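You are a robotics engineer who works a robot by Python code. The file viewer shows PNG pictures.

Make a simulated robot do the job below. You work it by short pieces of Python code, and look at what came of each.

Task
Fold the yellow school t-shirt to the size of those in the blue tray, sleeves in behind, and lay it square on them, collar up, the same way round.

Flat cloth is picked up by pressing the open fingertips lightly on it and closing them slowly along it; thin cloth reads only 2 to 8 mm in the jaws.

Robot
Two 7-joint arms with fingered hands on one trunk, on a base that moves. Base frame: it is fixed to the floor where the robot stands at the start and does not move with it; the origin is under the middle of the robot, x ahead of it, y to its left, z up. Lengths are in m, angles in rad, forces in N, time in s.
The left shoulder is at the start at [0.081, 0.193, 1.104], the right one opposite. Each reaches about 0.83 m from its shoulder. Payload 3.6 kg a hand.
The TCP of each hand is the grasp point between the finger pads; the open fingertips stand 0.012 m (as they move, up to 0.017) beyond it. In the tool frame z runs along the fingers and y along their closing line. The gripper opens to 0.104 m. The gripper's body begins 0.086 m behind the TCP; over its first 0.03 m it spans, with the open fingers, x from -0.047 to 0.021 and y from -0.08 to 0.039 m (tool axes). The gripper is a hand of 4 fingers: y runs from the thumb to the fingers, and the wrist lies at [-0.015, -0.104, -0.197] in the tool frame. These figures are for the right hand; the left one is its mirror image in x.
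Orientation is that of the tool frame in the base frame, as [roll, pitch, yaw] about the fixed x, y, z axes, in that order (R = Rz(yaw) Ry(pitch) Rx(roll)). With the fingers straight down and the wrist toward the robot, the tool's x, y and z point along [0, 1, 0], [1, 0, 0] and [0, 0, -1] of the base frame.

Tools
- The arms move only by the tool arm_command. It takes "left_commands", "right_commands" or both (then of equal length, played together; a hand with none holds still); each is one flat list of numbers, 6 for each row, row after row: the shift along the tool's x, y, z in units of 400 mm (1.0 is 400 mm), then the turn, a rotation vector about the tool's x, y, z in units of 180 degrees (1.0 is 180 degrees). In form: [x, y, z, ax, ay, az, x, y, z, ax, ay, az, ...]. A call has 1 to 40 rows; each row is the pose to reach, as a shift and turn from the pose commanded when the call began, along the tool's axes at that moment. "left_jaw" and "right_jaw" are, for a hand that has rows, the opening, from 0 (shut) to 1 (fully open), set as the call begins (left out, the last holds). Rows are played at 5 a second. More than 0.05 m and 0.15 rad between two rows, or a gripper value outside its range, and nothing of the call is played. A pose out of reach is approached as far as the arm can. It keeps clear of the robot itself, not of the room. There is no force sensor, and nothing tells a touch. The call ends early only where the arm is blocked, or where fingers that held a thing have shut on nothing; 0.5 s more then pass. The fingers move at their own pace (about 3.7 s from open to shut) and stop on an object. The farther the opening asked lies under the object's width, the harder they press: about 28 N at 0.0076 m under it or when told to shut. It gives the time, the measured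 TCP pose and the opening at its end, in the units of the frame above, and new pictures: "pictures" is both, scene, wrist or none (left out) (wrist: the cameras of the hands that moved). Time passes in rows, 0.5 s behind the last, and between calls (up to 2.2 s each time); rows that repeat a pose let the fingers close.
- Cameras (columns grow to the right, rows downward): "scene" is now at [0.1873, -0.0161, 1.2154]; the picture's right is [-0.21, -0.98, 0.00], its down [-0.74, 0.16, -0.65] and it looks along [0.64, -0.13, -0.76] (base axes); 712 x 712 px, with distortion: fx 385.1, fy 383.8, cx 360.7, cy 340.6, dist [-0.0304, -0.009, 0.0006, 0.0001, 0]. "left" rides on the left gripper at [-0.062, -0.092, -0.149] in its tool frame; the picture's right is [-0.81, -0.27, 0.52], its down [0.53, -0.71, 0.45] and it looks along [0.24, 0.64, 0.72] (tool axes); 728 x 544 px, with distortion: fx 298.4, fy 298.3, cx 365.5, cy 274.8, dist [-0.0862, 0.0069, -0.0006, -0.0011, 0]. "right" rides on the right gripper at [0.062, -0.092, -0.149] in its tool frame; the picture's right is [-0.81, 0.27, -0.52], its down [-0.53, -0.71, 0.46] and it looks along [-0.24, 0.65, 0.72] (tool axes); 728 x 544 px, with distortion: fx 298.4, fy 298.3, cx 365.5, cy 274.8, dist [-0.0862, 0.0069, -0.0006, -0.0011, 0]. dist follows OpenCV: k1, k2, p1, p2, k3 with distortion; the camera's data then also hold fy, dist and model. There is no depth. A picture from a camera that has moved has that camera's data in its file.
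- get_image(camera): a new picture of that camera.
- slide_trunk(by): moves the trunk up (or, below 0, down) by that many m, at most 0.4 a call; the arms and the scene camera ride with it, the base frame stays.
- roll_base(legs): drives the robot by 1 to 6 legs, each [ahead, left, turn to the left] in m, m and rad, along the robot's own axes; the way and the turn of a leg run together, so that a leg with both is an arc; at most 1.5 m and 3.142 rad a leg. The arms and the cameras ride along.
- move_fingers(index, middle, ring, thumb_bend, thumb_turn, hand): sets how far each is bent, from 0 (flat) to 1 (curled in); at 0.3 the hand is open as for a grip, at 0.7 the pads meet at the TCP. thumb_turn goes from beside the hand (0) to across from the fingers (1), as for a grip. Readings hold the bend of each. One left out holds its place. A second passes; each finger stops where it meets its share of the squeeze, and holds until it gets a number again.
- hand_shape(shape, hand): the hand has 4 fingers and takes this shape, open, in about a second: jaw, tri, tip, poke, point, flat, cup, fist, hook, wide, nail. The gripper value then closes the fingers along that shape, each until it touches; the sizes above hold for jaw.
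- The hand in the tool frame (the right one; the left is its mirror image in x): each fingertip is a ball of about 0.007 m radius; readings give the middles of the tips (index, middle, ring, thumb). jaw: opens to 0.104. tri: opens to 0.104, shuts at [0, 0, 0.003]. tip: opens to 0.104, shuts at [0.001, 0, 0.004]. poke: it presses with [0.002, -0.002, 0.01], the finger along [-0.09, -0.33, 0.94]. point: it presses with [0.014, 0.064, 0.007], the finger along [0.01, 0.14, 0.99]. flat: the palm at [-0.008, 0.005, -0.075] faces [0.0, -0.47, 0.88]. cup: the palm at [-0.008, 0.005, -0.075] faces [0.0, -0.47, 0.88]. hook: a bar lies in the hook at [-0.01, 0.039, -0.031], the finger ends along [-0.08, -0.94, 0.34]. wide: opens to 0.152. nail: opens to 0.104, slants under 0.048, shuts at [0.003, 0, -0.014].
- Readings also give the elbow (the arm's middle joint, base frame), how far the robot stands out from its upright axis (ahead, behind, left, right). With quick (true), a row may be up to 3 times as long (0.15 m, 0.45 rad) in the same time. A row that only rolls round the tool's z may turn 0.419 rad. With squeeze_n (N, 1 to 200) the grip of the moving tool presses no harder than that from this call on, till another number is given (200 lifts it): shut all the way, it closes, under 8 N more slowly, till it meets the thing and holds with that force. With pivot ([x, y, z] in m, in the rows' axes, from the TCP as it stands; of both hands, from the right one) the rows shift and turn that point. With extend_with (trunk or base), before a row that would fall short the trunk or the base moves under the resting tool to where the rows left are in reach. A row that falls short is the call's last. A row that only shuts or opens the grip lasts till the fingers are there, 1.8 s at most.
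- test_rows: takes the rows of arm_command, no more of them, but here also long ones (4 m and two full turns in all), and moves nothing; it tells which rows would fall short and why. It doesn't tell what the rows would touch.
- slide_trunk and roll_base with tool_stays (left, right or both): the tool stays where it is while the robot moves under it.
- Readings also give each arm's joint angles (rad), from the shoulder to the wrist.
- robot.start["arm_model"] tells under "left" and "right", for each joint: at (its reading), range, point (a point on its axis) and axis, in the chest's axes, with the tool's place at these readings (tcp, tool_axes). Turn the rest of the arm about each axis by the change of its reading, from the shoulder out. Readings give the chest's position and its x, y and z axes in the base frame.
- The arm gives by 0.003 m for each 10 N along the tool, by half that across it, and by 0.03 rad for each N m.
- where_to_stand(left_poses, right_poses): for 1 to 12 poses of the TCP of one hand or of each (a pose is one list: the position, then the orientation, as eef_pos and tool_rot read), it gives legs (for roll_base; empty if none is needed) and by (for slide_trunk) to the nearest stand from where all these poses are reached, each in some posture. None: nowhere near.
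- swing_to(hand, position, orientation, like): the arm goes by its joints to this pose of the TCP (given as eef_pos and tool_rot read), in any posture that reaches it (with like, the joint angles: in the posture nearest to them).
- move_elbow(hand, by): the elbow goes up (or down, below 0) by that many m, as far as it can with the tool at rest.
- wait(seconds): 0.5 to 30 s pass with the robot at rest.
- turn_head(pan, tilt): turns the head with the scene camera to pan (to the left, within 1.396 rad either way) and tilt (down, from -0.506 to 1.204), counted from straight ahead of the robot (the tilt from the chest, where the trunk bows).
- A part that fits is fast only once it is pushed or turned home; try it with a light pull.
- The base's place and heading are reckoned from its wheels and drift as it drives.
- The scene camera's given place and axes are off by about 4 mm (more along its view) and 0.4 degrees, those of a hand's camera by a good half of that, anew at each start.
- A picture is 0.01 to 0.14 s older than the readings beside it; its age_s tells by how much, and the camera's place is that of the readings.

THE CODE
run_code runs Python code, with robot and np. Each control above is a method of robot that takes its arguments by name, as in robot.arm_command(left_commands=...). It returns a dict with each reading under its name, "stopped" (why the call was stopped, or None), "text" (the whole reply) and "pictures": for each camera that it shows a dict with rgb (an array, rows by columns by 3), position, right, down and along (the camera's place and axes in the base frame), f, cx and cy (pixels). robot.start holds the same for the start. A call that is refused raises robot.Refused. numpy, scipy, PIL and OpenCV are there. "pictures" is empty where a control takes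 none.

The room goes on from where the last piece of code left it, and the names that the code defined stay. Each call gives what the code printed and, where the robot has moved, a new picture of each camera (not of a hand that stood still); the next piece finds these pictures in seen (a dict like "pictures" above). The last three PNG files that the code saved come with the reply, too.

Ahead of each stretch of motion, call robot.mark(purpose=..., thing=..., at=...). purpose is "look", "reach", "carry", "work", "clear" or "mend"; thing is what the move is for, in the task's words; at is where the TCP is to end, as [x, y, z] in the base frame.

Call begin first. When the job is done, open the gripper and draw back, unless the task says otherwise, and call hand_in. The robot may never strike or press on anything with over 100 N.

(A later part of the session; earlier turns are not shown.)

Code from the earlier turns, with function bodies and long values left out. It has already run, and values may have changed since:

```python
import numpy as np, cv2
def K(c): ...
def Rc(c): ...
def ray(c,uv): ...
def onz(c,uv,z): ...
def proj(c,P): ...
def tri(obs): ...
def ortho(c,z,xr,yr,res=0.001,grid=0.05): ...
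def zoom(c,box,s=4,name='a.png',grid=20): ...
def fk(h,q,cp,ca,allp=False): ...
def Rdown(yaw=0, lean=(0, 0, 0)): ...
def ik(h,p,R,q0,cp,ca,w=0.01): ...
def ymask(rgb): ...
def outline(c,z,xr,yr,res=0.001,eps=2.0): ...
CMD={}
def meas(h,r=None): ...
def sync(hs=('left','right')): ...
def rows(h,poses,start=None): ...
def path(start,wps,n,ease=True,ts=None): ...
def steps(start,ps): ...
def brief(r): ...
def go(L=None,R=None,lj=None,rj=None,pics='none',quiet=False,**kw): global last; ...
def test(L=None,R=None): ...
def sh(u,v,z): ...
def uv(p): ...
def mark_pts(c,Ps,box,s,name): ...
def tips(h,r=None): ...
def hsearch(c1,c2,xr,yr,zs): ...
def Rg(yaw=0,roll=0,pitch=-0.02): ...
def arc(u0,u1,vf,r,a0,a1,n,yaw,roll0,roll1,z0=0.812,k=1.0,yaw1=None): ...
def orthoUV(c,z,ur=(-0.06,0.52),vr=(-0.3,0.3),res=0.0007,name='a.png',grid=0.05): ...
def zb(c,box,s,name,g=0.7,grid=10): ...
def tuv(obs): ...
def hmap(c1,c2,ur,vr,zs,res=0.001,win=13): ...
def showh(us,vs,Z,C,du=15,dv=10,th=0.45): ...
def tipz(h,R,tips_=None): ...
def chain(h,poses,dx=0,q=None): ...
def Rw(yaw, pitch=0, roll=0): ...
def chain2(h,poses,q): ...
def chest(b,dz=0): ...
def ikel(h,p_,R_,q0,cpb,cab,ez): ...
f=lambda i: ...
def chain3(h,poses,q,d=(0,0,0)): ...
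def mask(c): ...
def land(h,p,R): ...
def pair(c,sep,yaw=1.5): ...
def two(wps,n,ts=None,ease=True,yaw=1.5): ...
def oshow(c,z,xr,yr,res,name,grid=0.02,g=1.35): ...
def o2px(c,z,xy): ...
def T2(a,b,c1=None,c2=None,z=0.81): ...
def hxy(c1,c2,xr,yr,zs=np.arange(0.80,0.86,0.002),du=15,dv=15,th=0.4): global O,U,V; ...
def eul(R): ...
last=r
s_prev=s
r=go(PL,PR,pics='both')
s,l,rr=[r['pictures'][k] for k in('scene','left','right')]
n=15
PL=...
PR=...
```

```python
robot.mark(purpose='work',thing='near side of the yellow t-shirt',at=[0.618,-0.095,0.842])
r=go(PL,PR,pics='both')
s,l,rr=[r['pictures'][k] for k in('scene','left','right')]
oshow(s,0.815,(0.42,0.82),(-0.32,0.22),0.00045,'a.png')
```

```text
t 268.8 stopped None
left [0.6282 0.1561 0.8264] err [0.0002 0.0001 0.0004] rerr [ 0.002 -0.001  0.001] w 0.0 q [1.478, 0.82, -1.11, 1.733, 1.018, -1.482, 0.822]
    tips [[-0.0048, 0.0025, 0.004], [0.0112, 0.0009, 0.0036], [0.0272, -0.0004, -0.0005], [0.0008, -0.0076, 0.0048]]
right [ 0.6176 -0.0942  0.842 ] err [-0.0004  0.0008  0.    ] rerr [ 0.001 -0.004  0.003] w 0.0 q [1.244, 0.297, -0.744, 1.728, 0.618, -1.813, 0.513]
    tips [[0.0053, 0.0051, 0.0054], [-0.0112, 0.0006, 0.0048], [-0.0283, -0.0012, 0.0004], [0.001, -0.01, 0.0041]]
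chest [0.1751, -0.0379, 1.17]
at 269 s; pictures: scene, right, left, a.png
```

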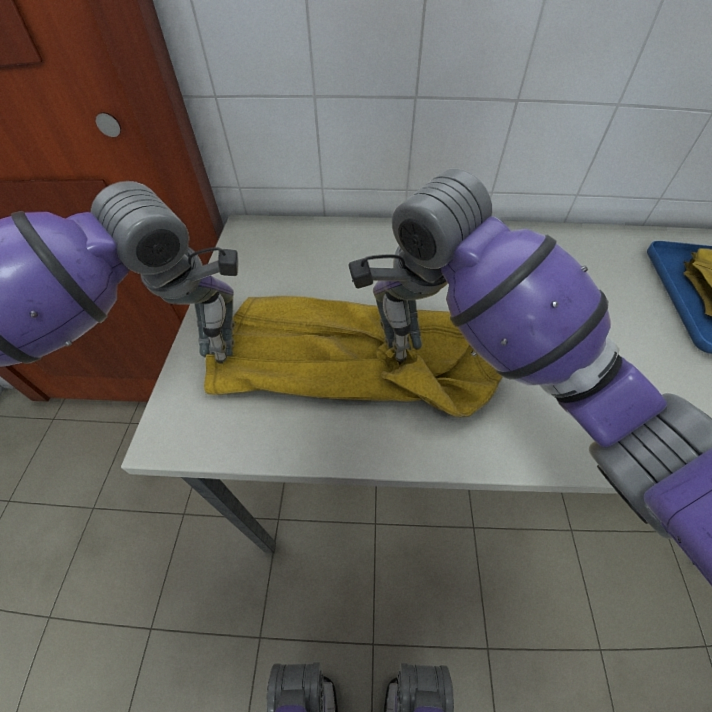

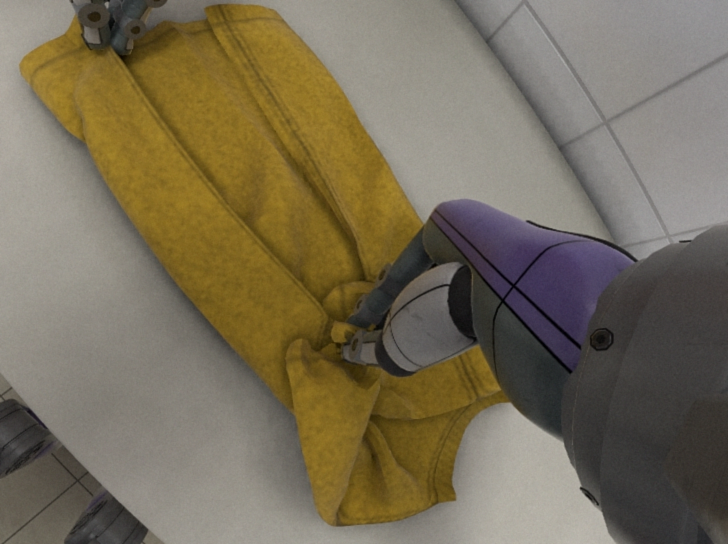

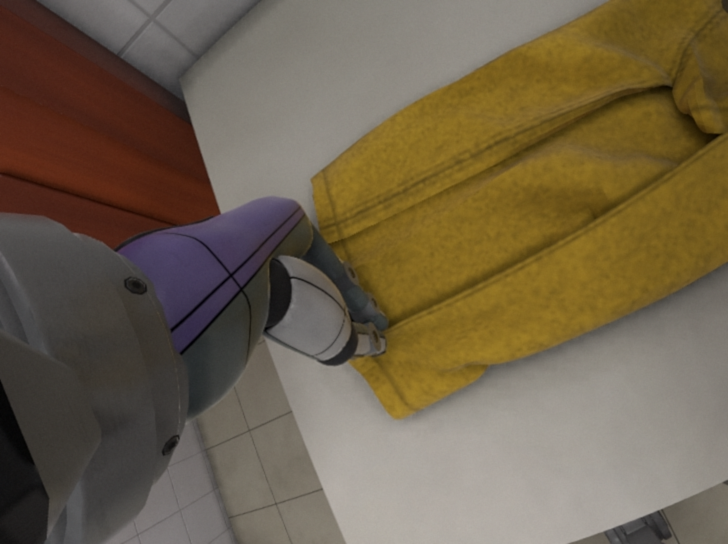

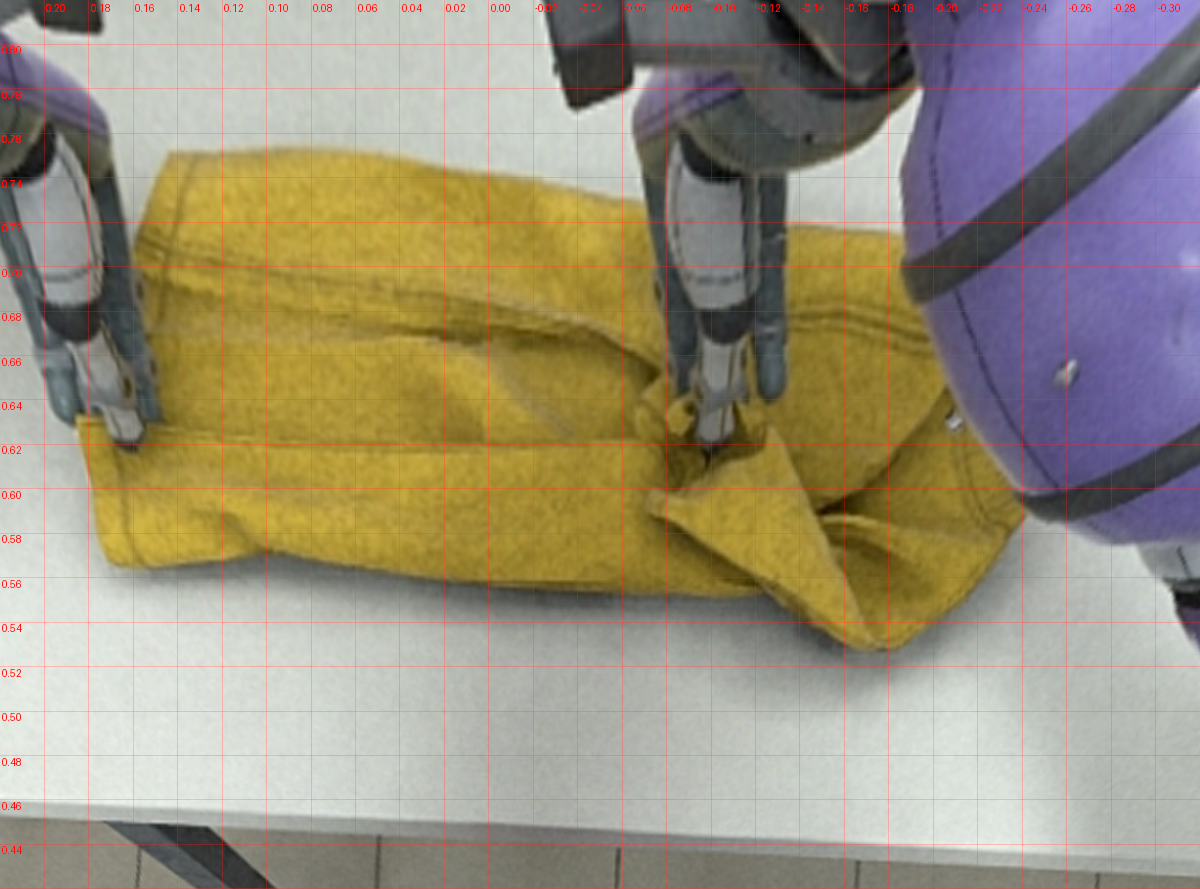

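```python
pl,Rl=CMD['left']; pr,Rr=CMD['right']
PL=path(CMD['left'],[(pl+[0.018,-0.001,-0.002],Rl)],4); PR=path(CMD['right'],[(pr+[0.008,0,-0.002],Rr)],4)
r=go(PL,PR)
pr=CMD['right'][0]
PR=path(CMD['right'],[(pr+[0.006,0.001,0.004],Rr),(pr+[0.028,0.006,0.014],Rr),(pr+[0.03,0.0,0.06],Rw(0.4,0.25)),((0.62,-0.19,0.95),Rw(0.75,0.0))],17,ts=[0,0.25,0.45,0.65,1],ease=False)
print(steps(CMD['right'],PR)); test(R=PR)
robot.mark(purpose='clear',thing='sleeve of the yellow t-shirt',at=[0.62,-0.19,0.95])
r=go(None,PR,rj=0.38,pics='both')
s,rr=[r['pictures'][k] for k in('scene','right')]; l=robot.get_image(camera='left')['pictures']['left']
oshow(s,0.815,(0.42,0.82),(-0.32,0.22),0.00045,'a.png')
```

```text
t 272.1 stopped None
left [0.6457 0.1549 0.8241] err [-0.0003 -0.0001  0.0001] rerr [0.002 0.001 0.001] w 0.0 q [1.497, 0.775, -1.108, 1.646, 1.016, -1.473, 0.778]
    tips [[-0.0048, 0.0025, 0.004], [0.0112, 0.0009, 0.0036], [0.0272, -0.0004, -0.0005], [0.0008, -0.0076, 0.0048]]
right [ 0.6257 -0.0949  0.8407] err [-0.0003  0.0001  0.0007] rerr [0.001 0.003 0.003] w 0.0 q [1.26, 0.288, -0.74, 1.682, 0.621, -1.799, 0.492]
    tips [[0.0053, 0.0051, 0.0054], [-0.0112, 0.0006, 0.0048], [-0.0283, -0.0012, 0.0004], [0.001, -0.01, 0.0041]]
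chest [0.175, -0.0381, 1.17]
(np.float64(0.027), 0.072)
every row is in reach
right fingertips at the last pose, as now bent (base frame): [[0.62, -0.183, 0.945], [0.628, -0.197, 0.945], [0.638, -0.211, 0.95], [0.612, -0.196, 0.946]]
t 277.0 stopped None
left [0.6459 0.155  0.824 ] err [-0.0001  0.      0.    ] rerr [0.002 0.001 0.001] w 0.0 q [1.497, 0.775, -1.108, 1.646, 1.016, -1.473, 0.778]
    tips [[-0.0048, 0.0025, 0.004], [0.0112, 0.0009, 0.0036], [0.0272, -0.0004, -0.0005], [0.0008, -0.0076, 0.0048]]
right [ 0.6194 -0.1895  0.9497] err [-0.0006  0.0005 -0.0003] rerr [ 0.003  0.    -0.001] w 0.0392 q [1.159, 0.642, -0.374, 2.037, 1.044, -1.614, 0.0]
    tips [[0.0062, 0.0271, 0.0041], [-0.0114, 0.0269, 0.0044], [-0.0285, 0.0267, 0.0002], [-0.0004, -0.0274, 0.0032]]
chest [0.1752, -0.0377, 1.17]
at 277 s; pictures: scene, right, left, a.png
```

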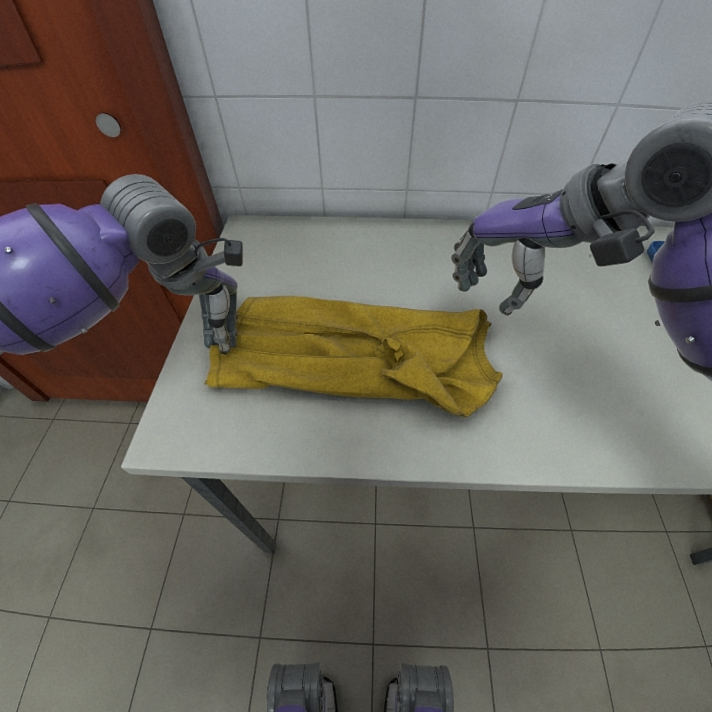

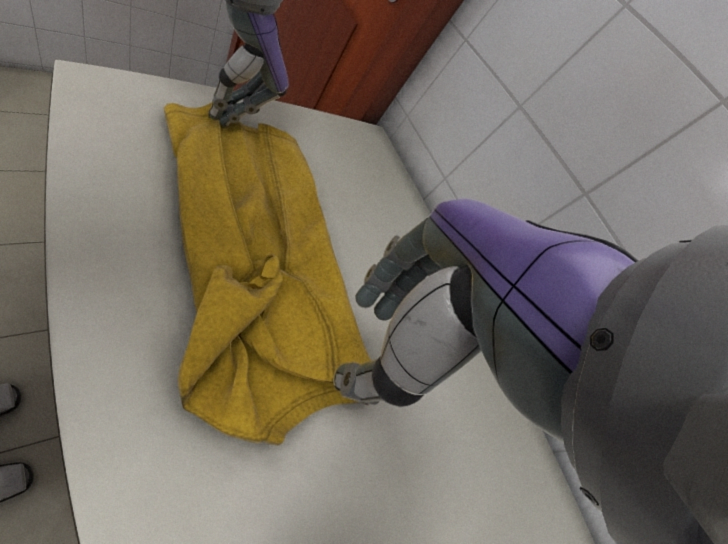

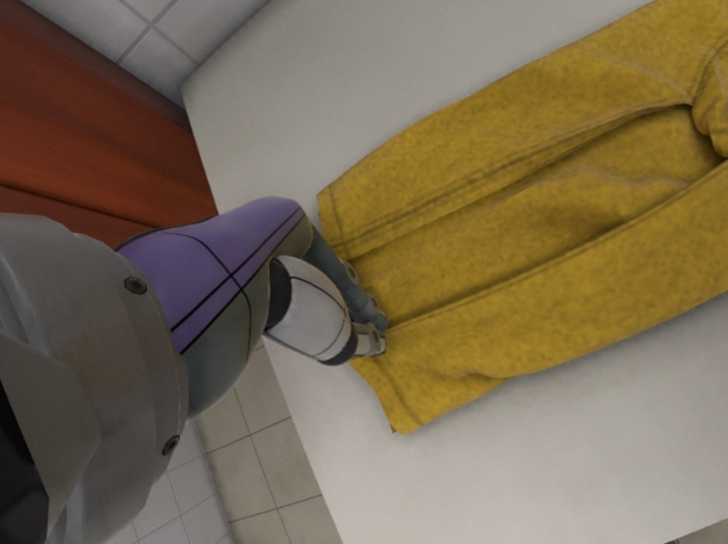

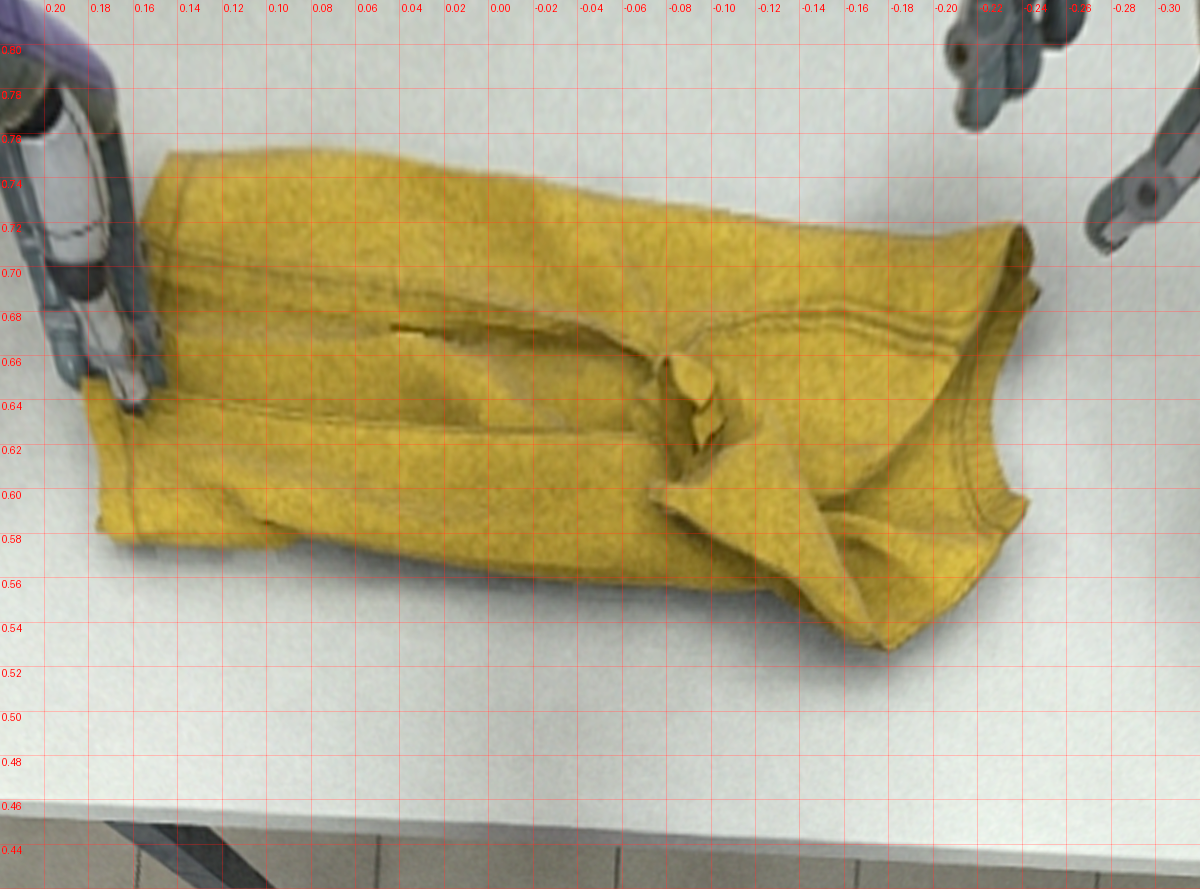

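```python
zb(rr,(165,240,365,455),5,'a.png'); zb(s,(370,300,510,425),8,'b.png')
hxy(s,rr,(0.51,0.73),(-0.26,-0.05),du=10,dv=10)
```

```text
-55  -65  -75  -85  -95 -105 -115 -125 -135 -145 -155 -165 -175 -185 -195 -205 -215 -225 -235 -245 -255
  725   28   30   26   26   24   22   18    .    .    .    .   18   28    .    .    .    .    .    .    .    .
  715   28   30   28   26   24   24   22   20   20   20   20   22   22    .    .    .    .    .    .    .    .
  705   32   32   16   30   22   24   22   22   22   22   24   24   24   22    .    .    .    .    .    .    .
  695   24    .   18   18   20   30   18   20   22   24   24   24   24   24    .    .    .    .    .    .    .
  685   22   18   18    .    .   16   18   20   20   22   22   22   20   22   24    .    .    .    .    .    .
  675   22   20   16    .   16   18   20   22   20   20   22   20   18   18   20    .    .    .    .    .   18
  665   22   20   20    .    .   18   36   18   20   20   20   18   18   18   20    .    .    .    4    .    8
  655   22   20   20    .    .   30   36   14   12   12   12   12   16   16   20   22   22    8    6    .    6
  645    .    .    .   20    .    .   16    .   12   12   12   12   14   16   20   22   10    6    4   24   22
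  635    .    .   48   48   46   46    .    .    .   12   12   12   14   16   18   20    8    6    4    0   24
  625    .   24   46   46   44   46   46    .    .   10    .   14   14    8    8    8    8    6    2   24   52
  615   32   24   20   44    0    .   48    .    .    .   20   18   16    6    6    8    8    8    .   26   10
  605   28   26    .   34   34   34   48    .   40    .   20   20   20    6    6    8    8    8   10    .   14
  595   26    .    .    .   36   34   50    .   38   36   20   20   24   24   42    8    8   10   16   20    0
  585   42    .    .   40   48   48   50   38   38    .   20   22   22   22   22    .   10   18   18   20    0
  575   22    .   40   40   40   40   48   38   38    .    .   20   20   22   20   18   16   16    2    0    0
  565   10    8   40   40   40   40   42   44   38   36    .   46   20   20   20   18   18   16    6    2    0
  555   10    8   10    8    6   40   42   42   42   32   30   46   48   20   14   16   16   18    8    8    8
  545   10   10    0    2    6   42   42   42   40   32   28   28    .   12   14   14   16    4    .    .    .
  535    .    .    0    0    0    .   20   24   34   30   28   26   12   12   14   14    8   46    .    .    .
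  525    .    .    0   16    .    .    .    .   32   28   24   16   12   12   12    8    8   46    .    .    .
  515    .    .    .    .    .    0    4   20   20   20   20   14   14   12    8   10   56    .    .    .   24
at 277 s; pictures: a.png, b.png
```

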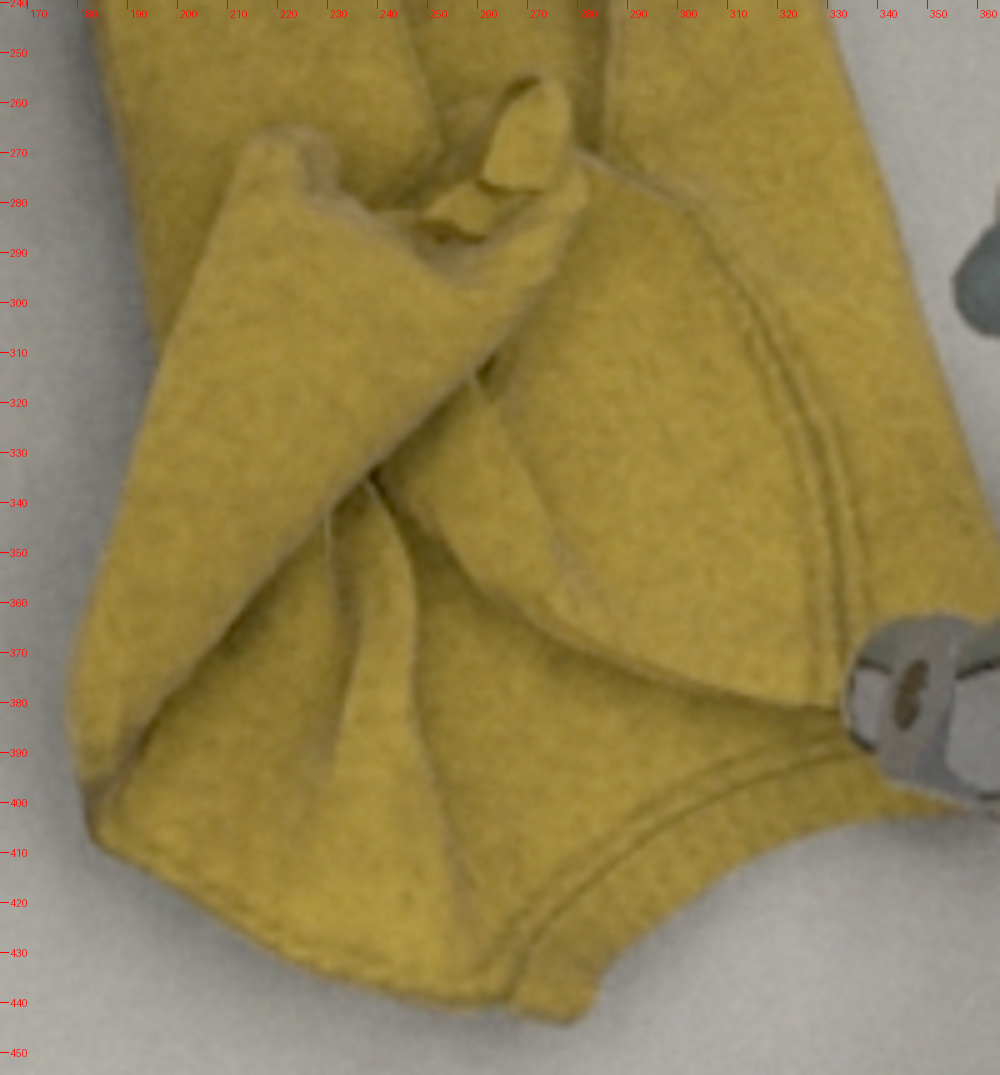

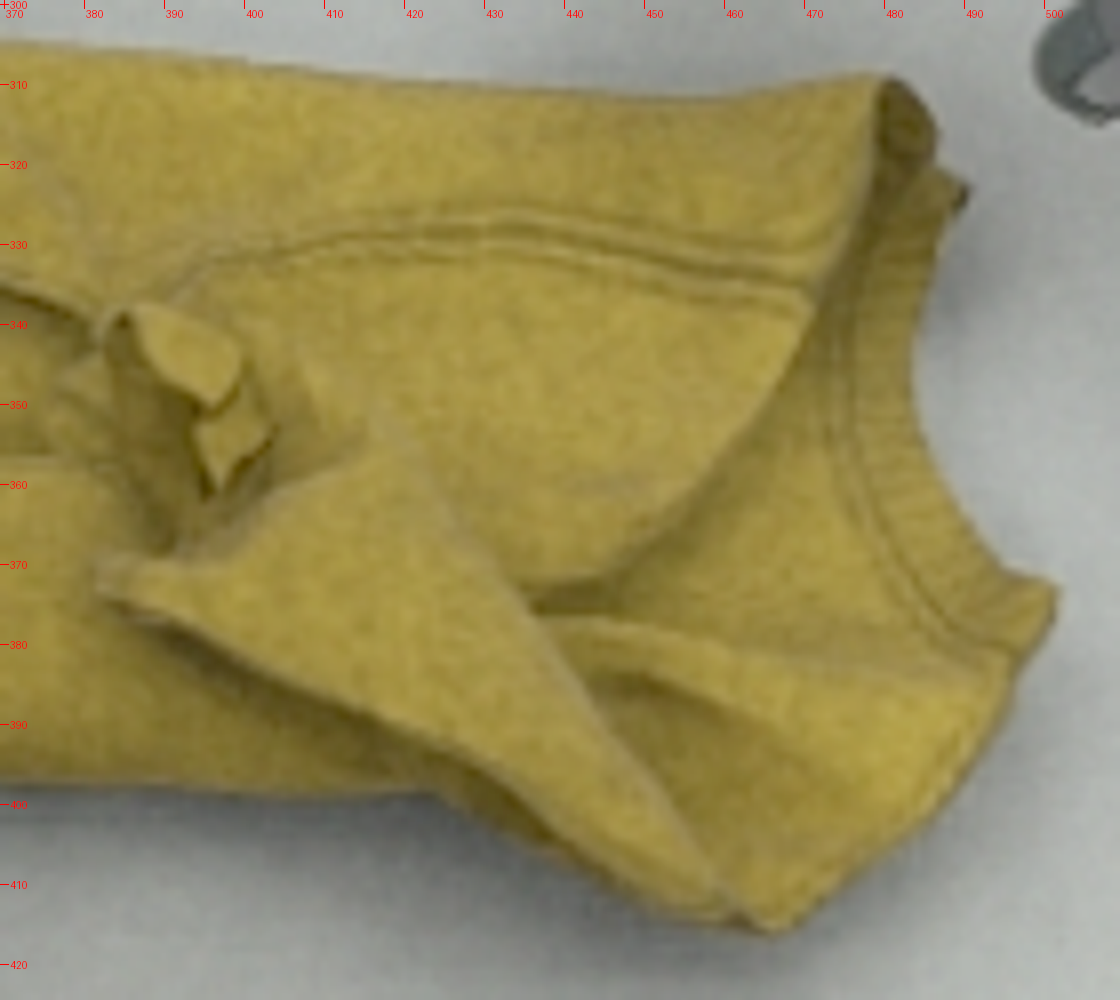

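```python
print(tri([(s,(418,354)),(rr,(270,298))]),tri([(s,(436,376)),(rr,(238,335))]),tri([(s,(463,414)),(rr,(184,400))]))
for px in [(270,299),(258,314),(245,328)]: print(onz(rr,px,0.84))
gr=(np.array((0.607,-0.120,0.842)),Rw(1.8,-0.4))
PR=path(CMD['right'],[(gr[0]+[0.005,-0.018,0.04],Rw(1.65,-0.35)),gr],11,ts=[0,0.7,1])
print(steps(CMD['right'],PR)); test(R=PR)
mark_pts(rr,land('right',*gr),(165,240,365,455),5,'a.png'); mark_pts(s,land('right',*gr),(370,300,510,425),8,'b.png')
```

```text
(array([ 0.612 , -0.1202,  0.844 ]), [0.0033, 0.0033]) (array([ 0.579 , -0.1429,  0.8352]), [0.0014, 0.0014]) (array([ 0.5301, -0.1765,  0.8155]), [0.0006, 0.0006])
[ 0.6165 -0.1177  0.84  ]
[ 0.601  -0.1293  0.84  ]
[ 0.5863 -0.1388  0.84  ]
(np.float64(0.015), 0.164)
every row is in reach
right fingertips at the last pose, as now bent (base frame): [[0.595, -0.095, 0.849], [0.612, -0.091, 0.849], [0.629, -0.089, 0.853], [0.613, -0.143, 0.828]]
at 277 s; pictures: scene, a.png, b.png
```

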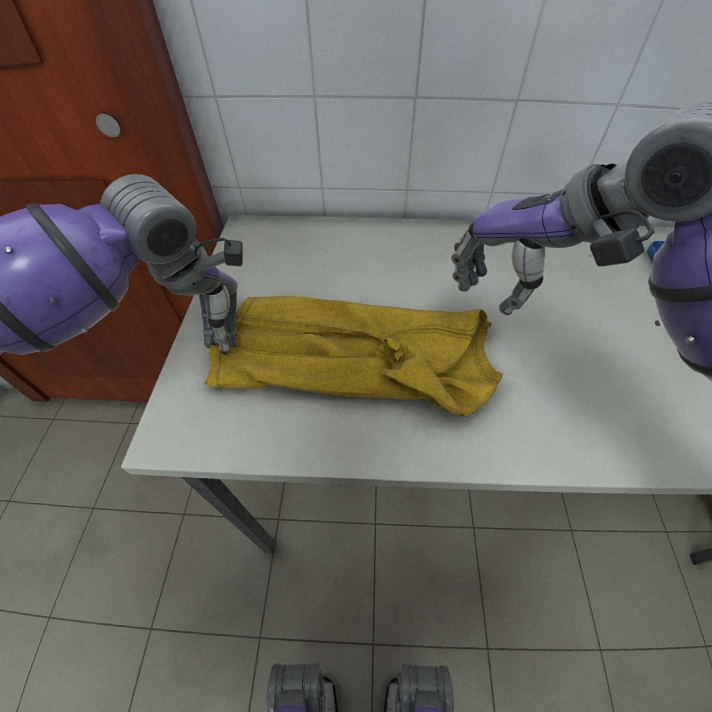

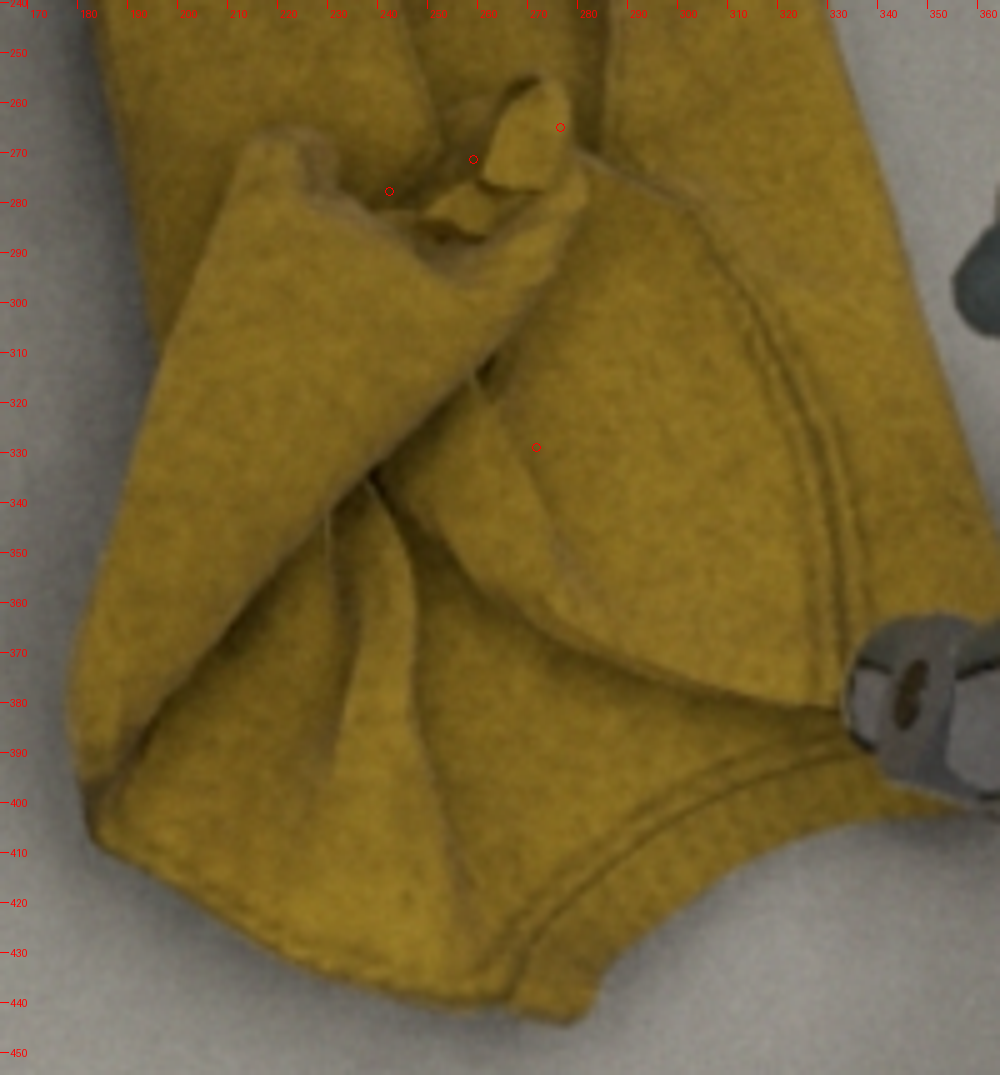

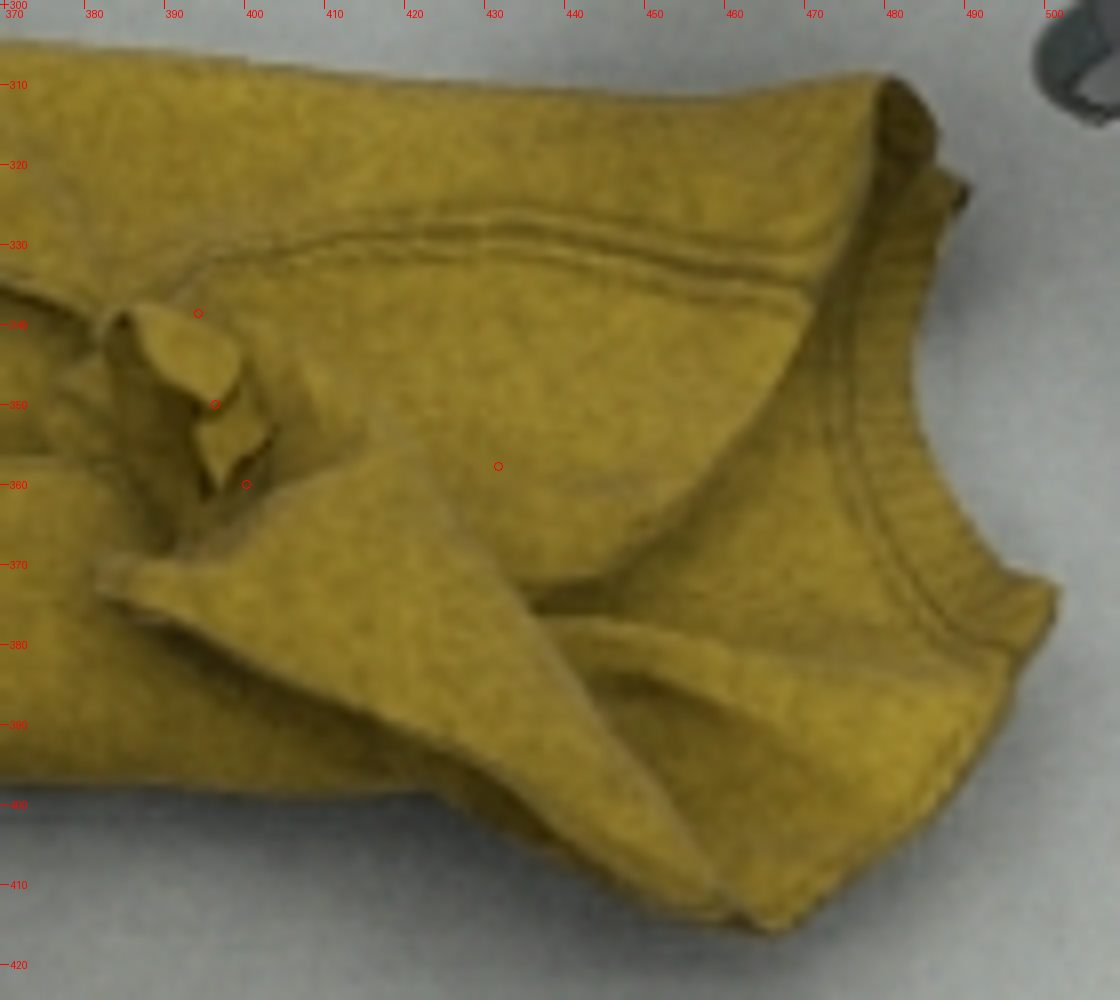

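```python
gr=(np.array((0.596,-0.128,0.845)),Rw(1.8,-0.4))
PR=path(CMD['right'],[(gr[0]+[0.005,-0.018,0.04],Rw(1.65,-0.35)),gr],13,ts=[0,0.72,1])
print(steps(CMD['right'],PR))
robot.mark(purpose='reach',thing='sleeve of the yellow t-shirt',at=[float(v) for v in gr[0]])
r=go(None,PR)
PR=path(CMD['right'],[(np.array((0.593,-0.115,0.840)),gr[1])],7,ease=False); PR+=[PR[-1]]*2
r=go(None,PR,rj=0,squeeze_n=11,pics='both')
s,rr=[r['pictures'][k] for k in('scene','right')]; zb(rr,(190,200,430,440),4,'a.png')
```

```text
(np.float64(0.013), 0.135)
t 280.1 stopped None
left [0.6457 0.1546 0.8242] err [-0.0003 -0.0004  0.0002] rerr [0.002 0.001 0.001] w 0.0 q [1.497, 0.775, -1.108, 1.646, 1.016, -1.473, 0.778]
    tips [[-0.0048, 0.0025, 0.004], [0.0112, 0.0009, 0.0036], [0.0272, -0.0004, -0.0005], [0.0008, -0.0076, 0.0048]]
right [ 0.5956 -0.1271  0.8453] err [-0.0004  0.0009  0.0003] rerr [ 0.005 -0.002  0.001] w 0.0392 q [1.096, 0.45, -0.412, 1.41, 1.662, -1.641, -1.33]
    tips [[0.0062, 0.0271, 0.0041], [-0.0114, 0.0269, 0.0044], [-0.0285, 0.0267, 0.0002], [-0.0004, -0.0274, 0.0032]]
chest [0.175, -0.0381, 1.17]
t 282.3 stopped None
left [0.6458 0.1546 0.8242] err [-0.0002 -0.0004  0.0002] rerr [0.002 0.001 0.001] w 0.0 q [1.497, 0.775, -1.108, 1.646, 1.016, -1.473, 0.778]
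    tips [[-0.0048, 0.0025, 0.004], [0.0112, 0.0009, 0.0036], [0.0272, -0.0004, -0.0005], [0.0008, -0.0076, 0.0048]]
right [ 0.5924 -0.1152  0.8405] err [-0.0006 -0.0002  0.0005] rerr [ 0.003 -0.002  0.   ] w 0.0 q [1.084, 0.435, -0.424, 1.426, 1.644, -1.62, -1.319]
    tips [[0.0065, 0.0038, 0.005], [-0.0107, 0.0012, 0.0042], [-0.0277, -0.0001, 0.0005], [0.0001, -0.0115, 0.0038]]
chest [0.175, -0.0381, 1.17]
at 282 s; pictures: scene, right, a.png
```

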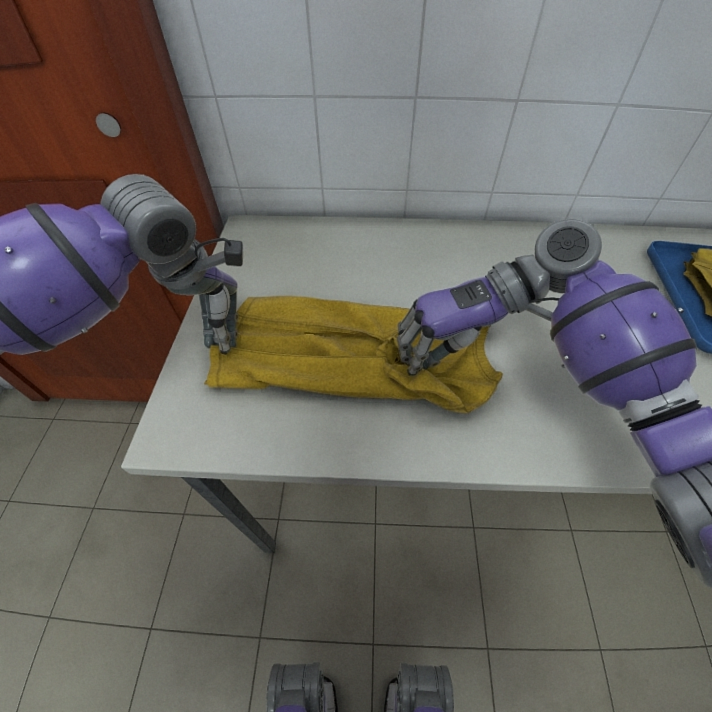

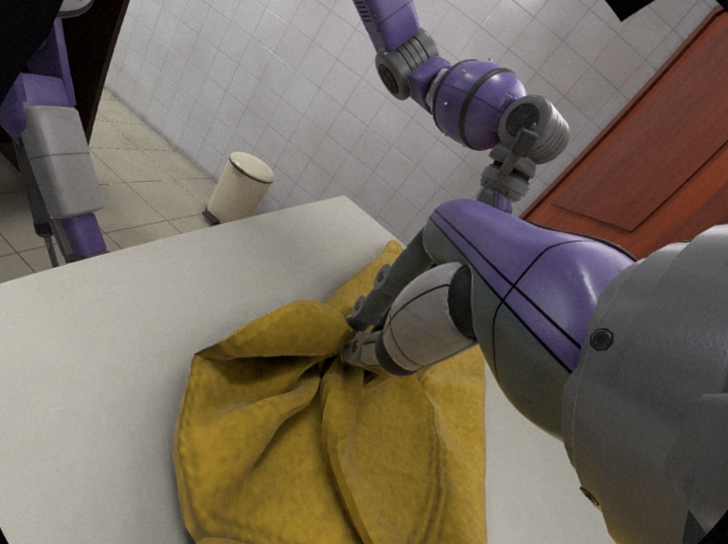

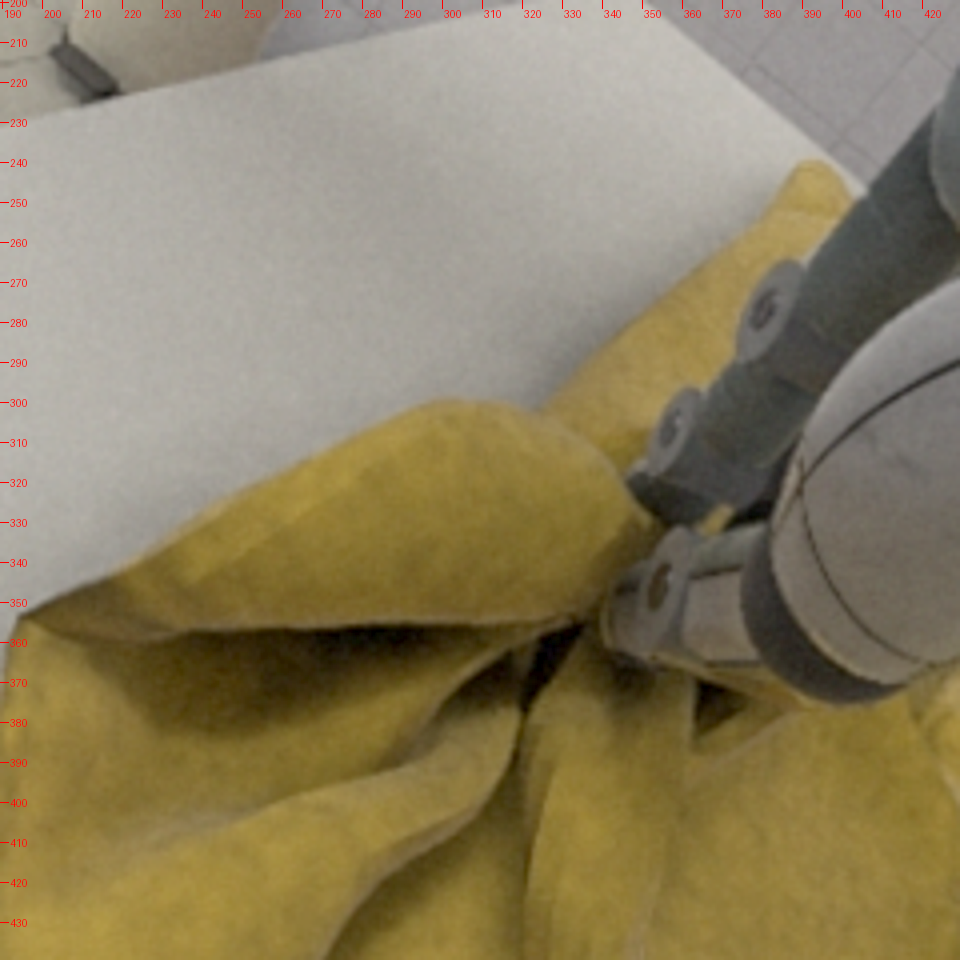

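```python
PR=path(CMD['right'],[((0.585,-0.135,0.88),Rw(1.72,-0.32)),((0.603,-0.16,0.912),Rw(1.65,-0.28))],8)
test(R=PR)
robot.mark(purpose='work',thing='sleeve of the yellow t-shirt',at=[0.668,-0.155,0.84])
r=go(None,PR,pics='both')
s,rr=[r['pictures'][k] for k in('scene','right')]; zb(s,(350,280,530,430),6,'a.png')
```

```text
every row is in reach
right fingertips at the last pose, as now bent (base frame): [[0.595, -0.156, 0.909], [0.615, -0.158, 0.907], [0.631, -0.157, 0.911], [0.603, -0.169, 0.905]]
t 284.5 stopped None
left [0.6457 0.1536 0.8246] err [-0.0003 -0.0014  0.0006] rerr [-0.002  0.001  0.002] w 0.0 q [1.497, 0.773, -1.108, 1.646, 1.018, -1.473, 0.78]
    tips [[-0.0048, 0.0025, 0.004], [0.0112, 0.0009, 0.0036], [0.0272, -0.0004, -0.0005], [0.0008, -0.0076, 0.0048]]
right [ 0.6023 -0.1594  0.9118] err [-0.0007  0.0006 -0.0002] rerr [ 0.01  -0.002 -0.002] w 0.0 q [1.141, 0.559, -0.354, 1.627, 1.63, -1.637, -1.037]
    tips [[0.0069, 0.0031, 0.0042], [-0.0122, 0.0009, 0.0051], [-0.0277, -0.0001, 0.0005], [-0.0001, -0.0094, 0.0042]]
chest [0.175, -0.0381, 1.17]
at 285 s; pictures: scene, right, a.png
```

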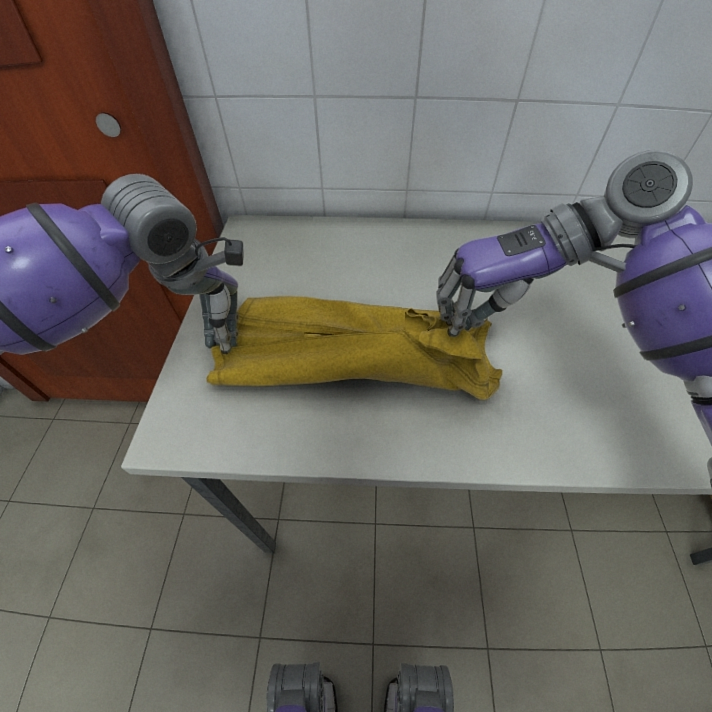

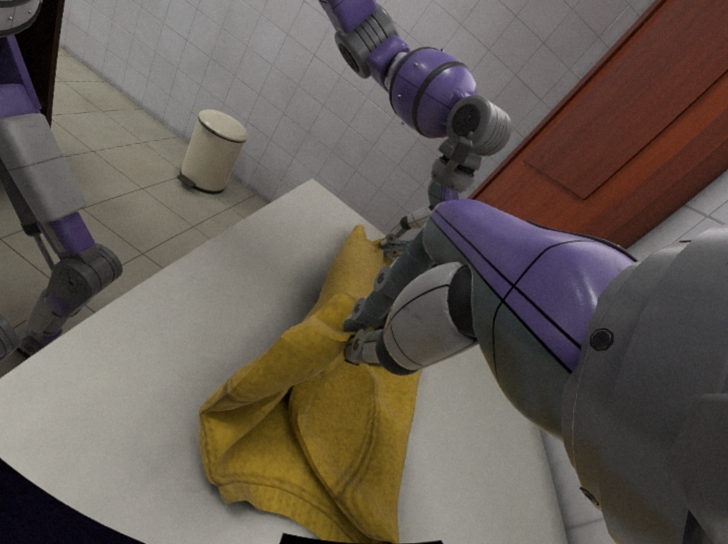

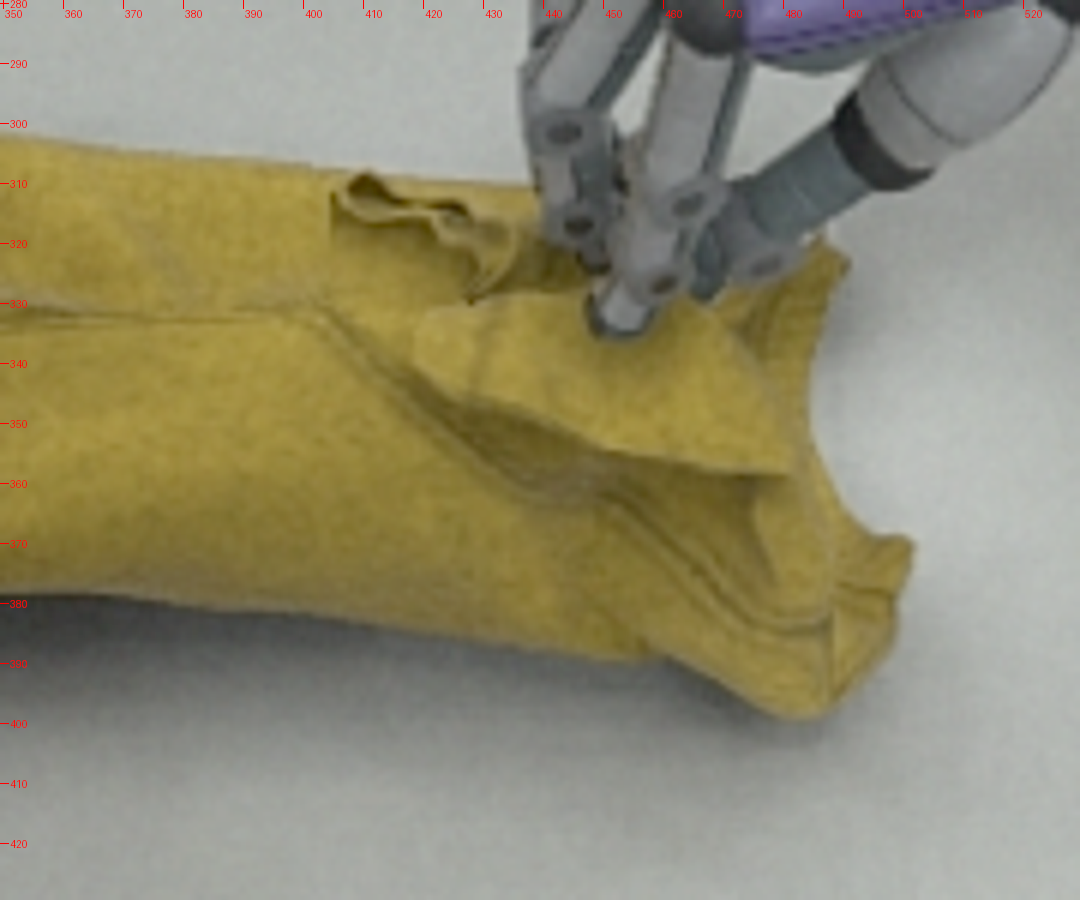

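```python
PR=path(CMD['right'],[((0.632,-0.15,0.882),Rw(1.6,-0.33)),((0.666,-0.145,0.842),Rw(1.6,-0.42))],8)
test(R=PR)
r=go(None,PR,pics='both')
s,rr=[r['pictures'][k] for k in('scene','right')]; oshow(s,0.815,(0.46,0.80),(-0.30,0.22),0.00045,'a.png')
```

```text
every row is in reach
right fingertips at the last pose, as now bent (base frame): [[0.659, -0.14, 0.84], [0.678, -0.141, 0.838], [0.694, -0.143, 0.841], [0.666, -0.152, 0.834]]
t 286.8 stopped None
left [0.6457 0.1546 0.8244] err [-0.0003 -0.0004  0.0004] rerr [0.002 0.001 0.001] w 0.0 q [1.497, 0.775, -1.108, 1.646, 1.016, -1.473, 0.78]
    tips [[-0.0048, 0.0025, 0.004], [0.0112, 0.0009, 0.0036], [0.0272, -0.0004, -0.0005], [0.0008, -0.0076, 0.0048]]
right [ 0.6652 -0.1448  0.8423] err [-0.0008  0.0002  0.0003] rerr [ 0.004 -0.003 -0.005] w 0.0 q [1.199, 0.405, -0.372, 1.161, 1.609, -1.55, -1.37]
    tips [[0.0069, 0.0031, 0.0042], [-0.0124, 0.0001, 0.0045], [-0.0277, -0.0001, 0.0005], [-0.0001, -0.0094, 0.0042]]
chest [0.1749, -0.0381, 1.17]
at 287 s; pictures: scene, right, a.png
```

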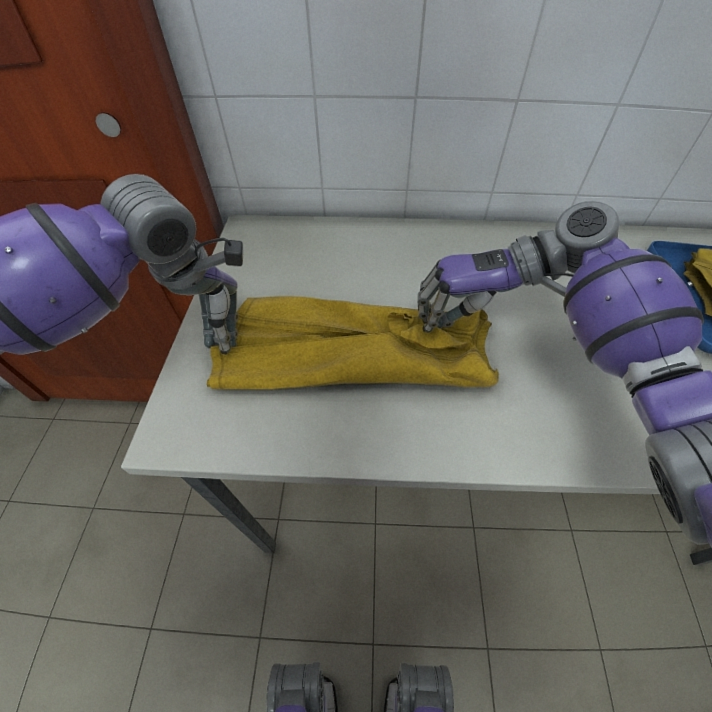

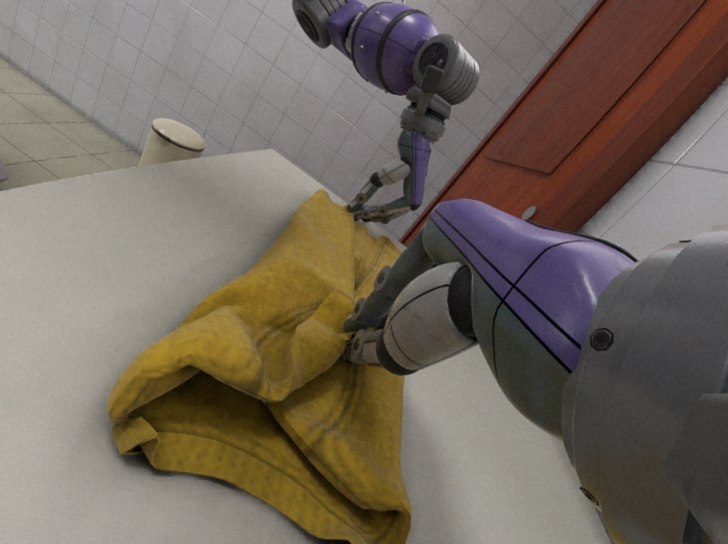

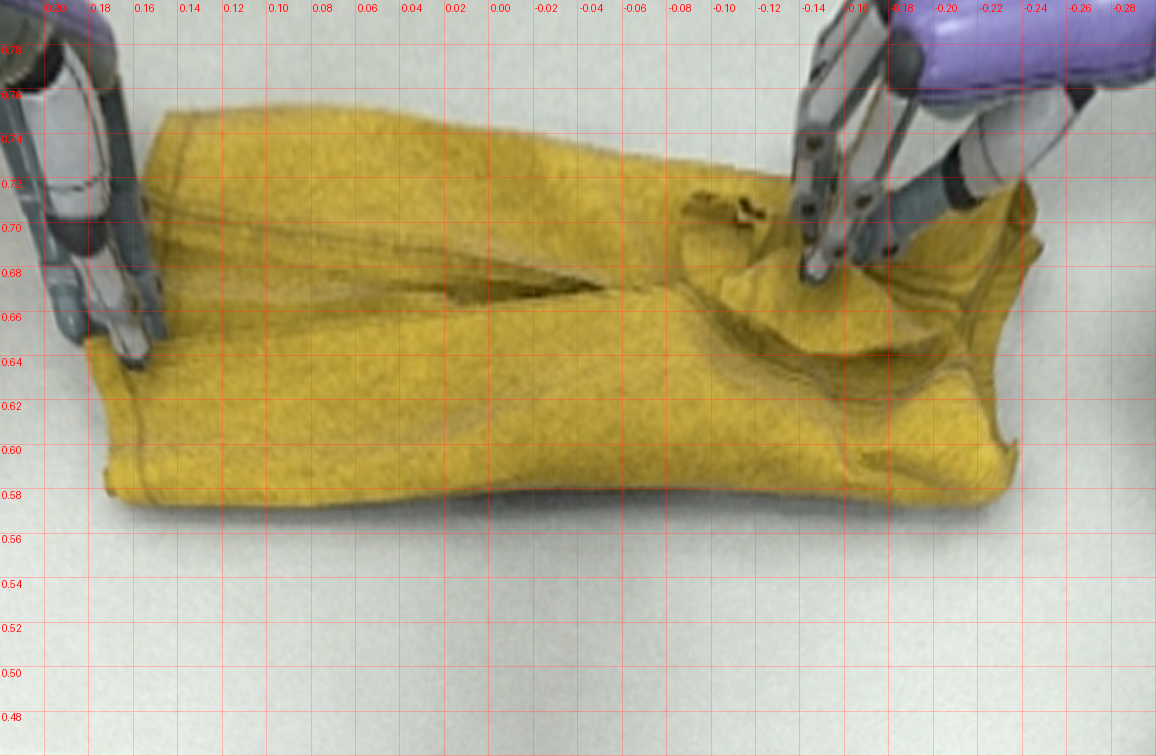

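```python
PR=path(CMD['right'],[((0.645,-0.141,0.846),Rw(1.6,-0.42)),((0.624,-0.138,0.840),Rw(1.6,-0.42))],7)
r=go(None,PR,pics='both')
s,rr=[r['pictures'][k] for k in('scene','right')]; oshow(s,0.815,(0.46,0.80),(-0.30,0.22),0.00045,'a.png')
```

```text
t 288.7 stopped None
left [0.6458 0.1547 0.8243] err [-0.0002 -0.0003  0.0003] rerr [0.002 0.001 0.001] w 0.0 q [1.497, 0.775, -1.108, 1.646, 1.016, -1.473, 0.778]
    tips [[-0.0048, 0.0025, 0.004], [0.0112, 0.0009, 0.0036], [0.0272, -0.0004, -0.0005], [0.0008, -0.0076, 0.0048]]
right [ 0.6236 -0.1377  0.8404] err [-0.0004  0.0003  0.0004] rerr [ 0.004 -0.003 -0.005] w 0.0 q [1.051, 0.459, -0.344, 1.412, 1.616, -1.513, -1.265]
    tips [[0.0069, 0.0031, 0.0042], [-0.0124, 0.0001, 0.0045], [-0.0277, -0.0001, 0.0005], [-0.0001, -0.0094, 0.0042]]
chest [0.1751, -0.038, 1.17]
at 289 s; pictures: scene, right, a.png
```

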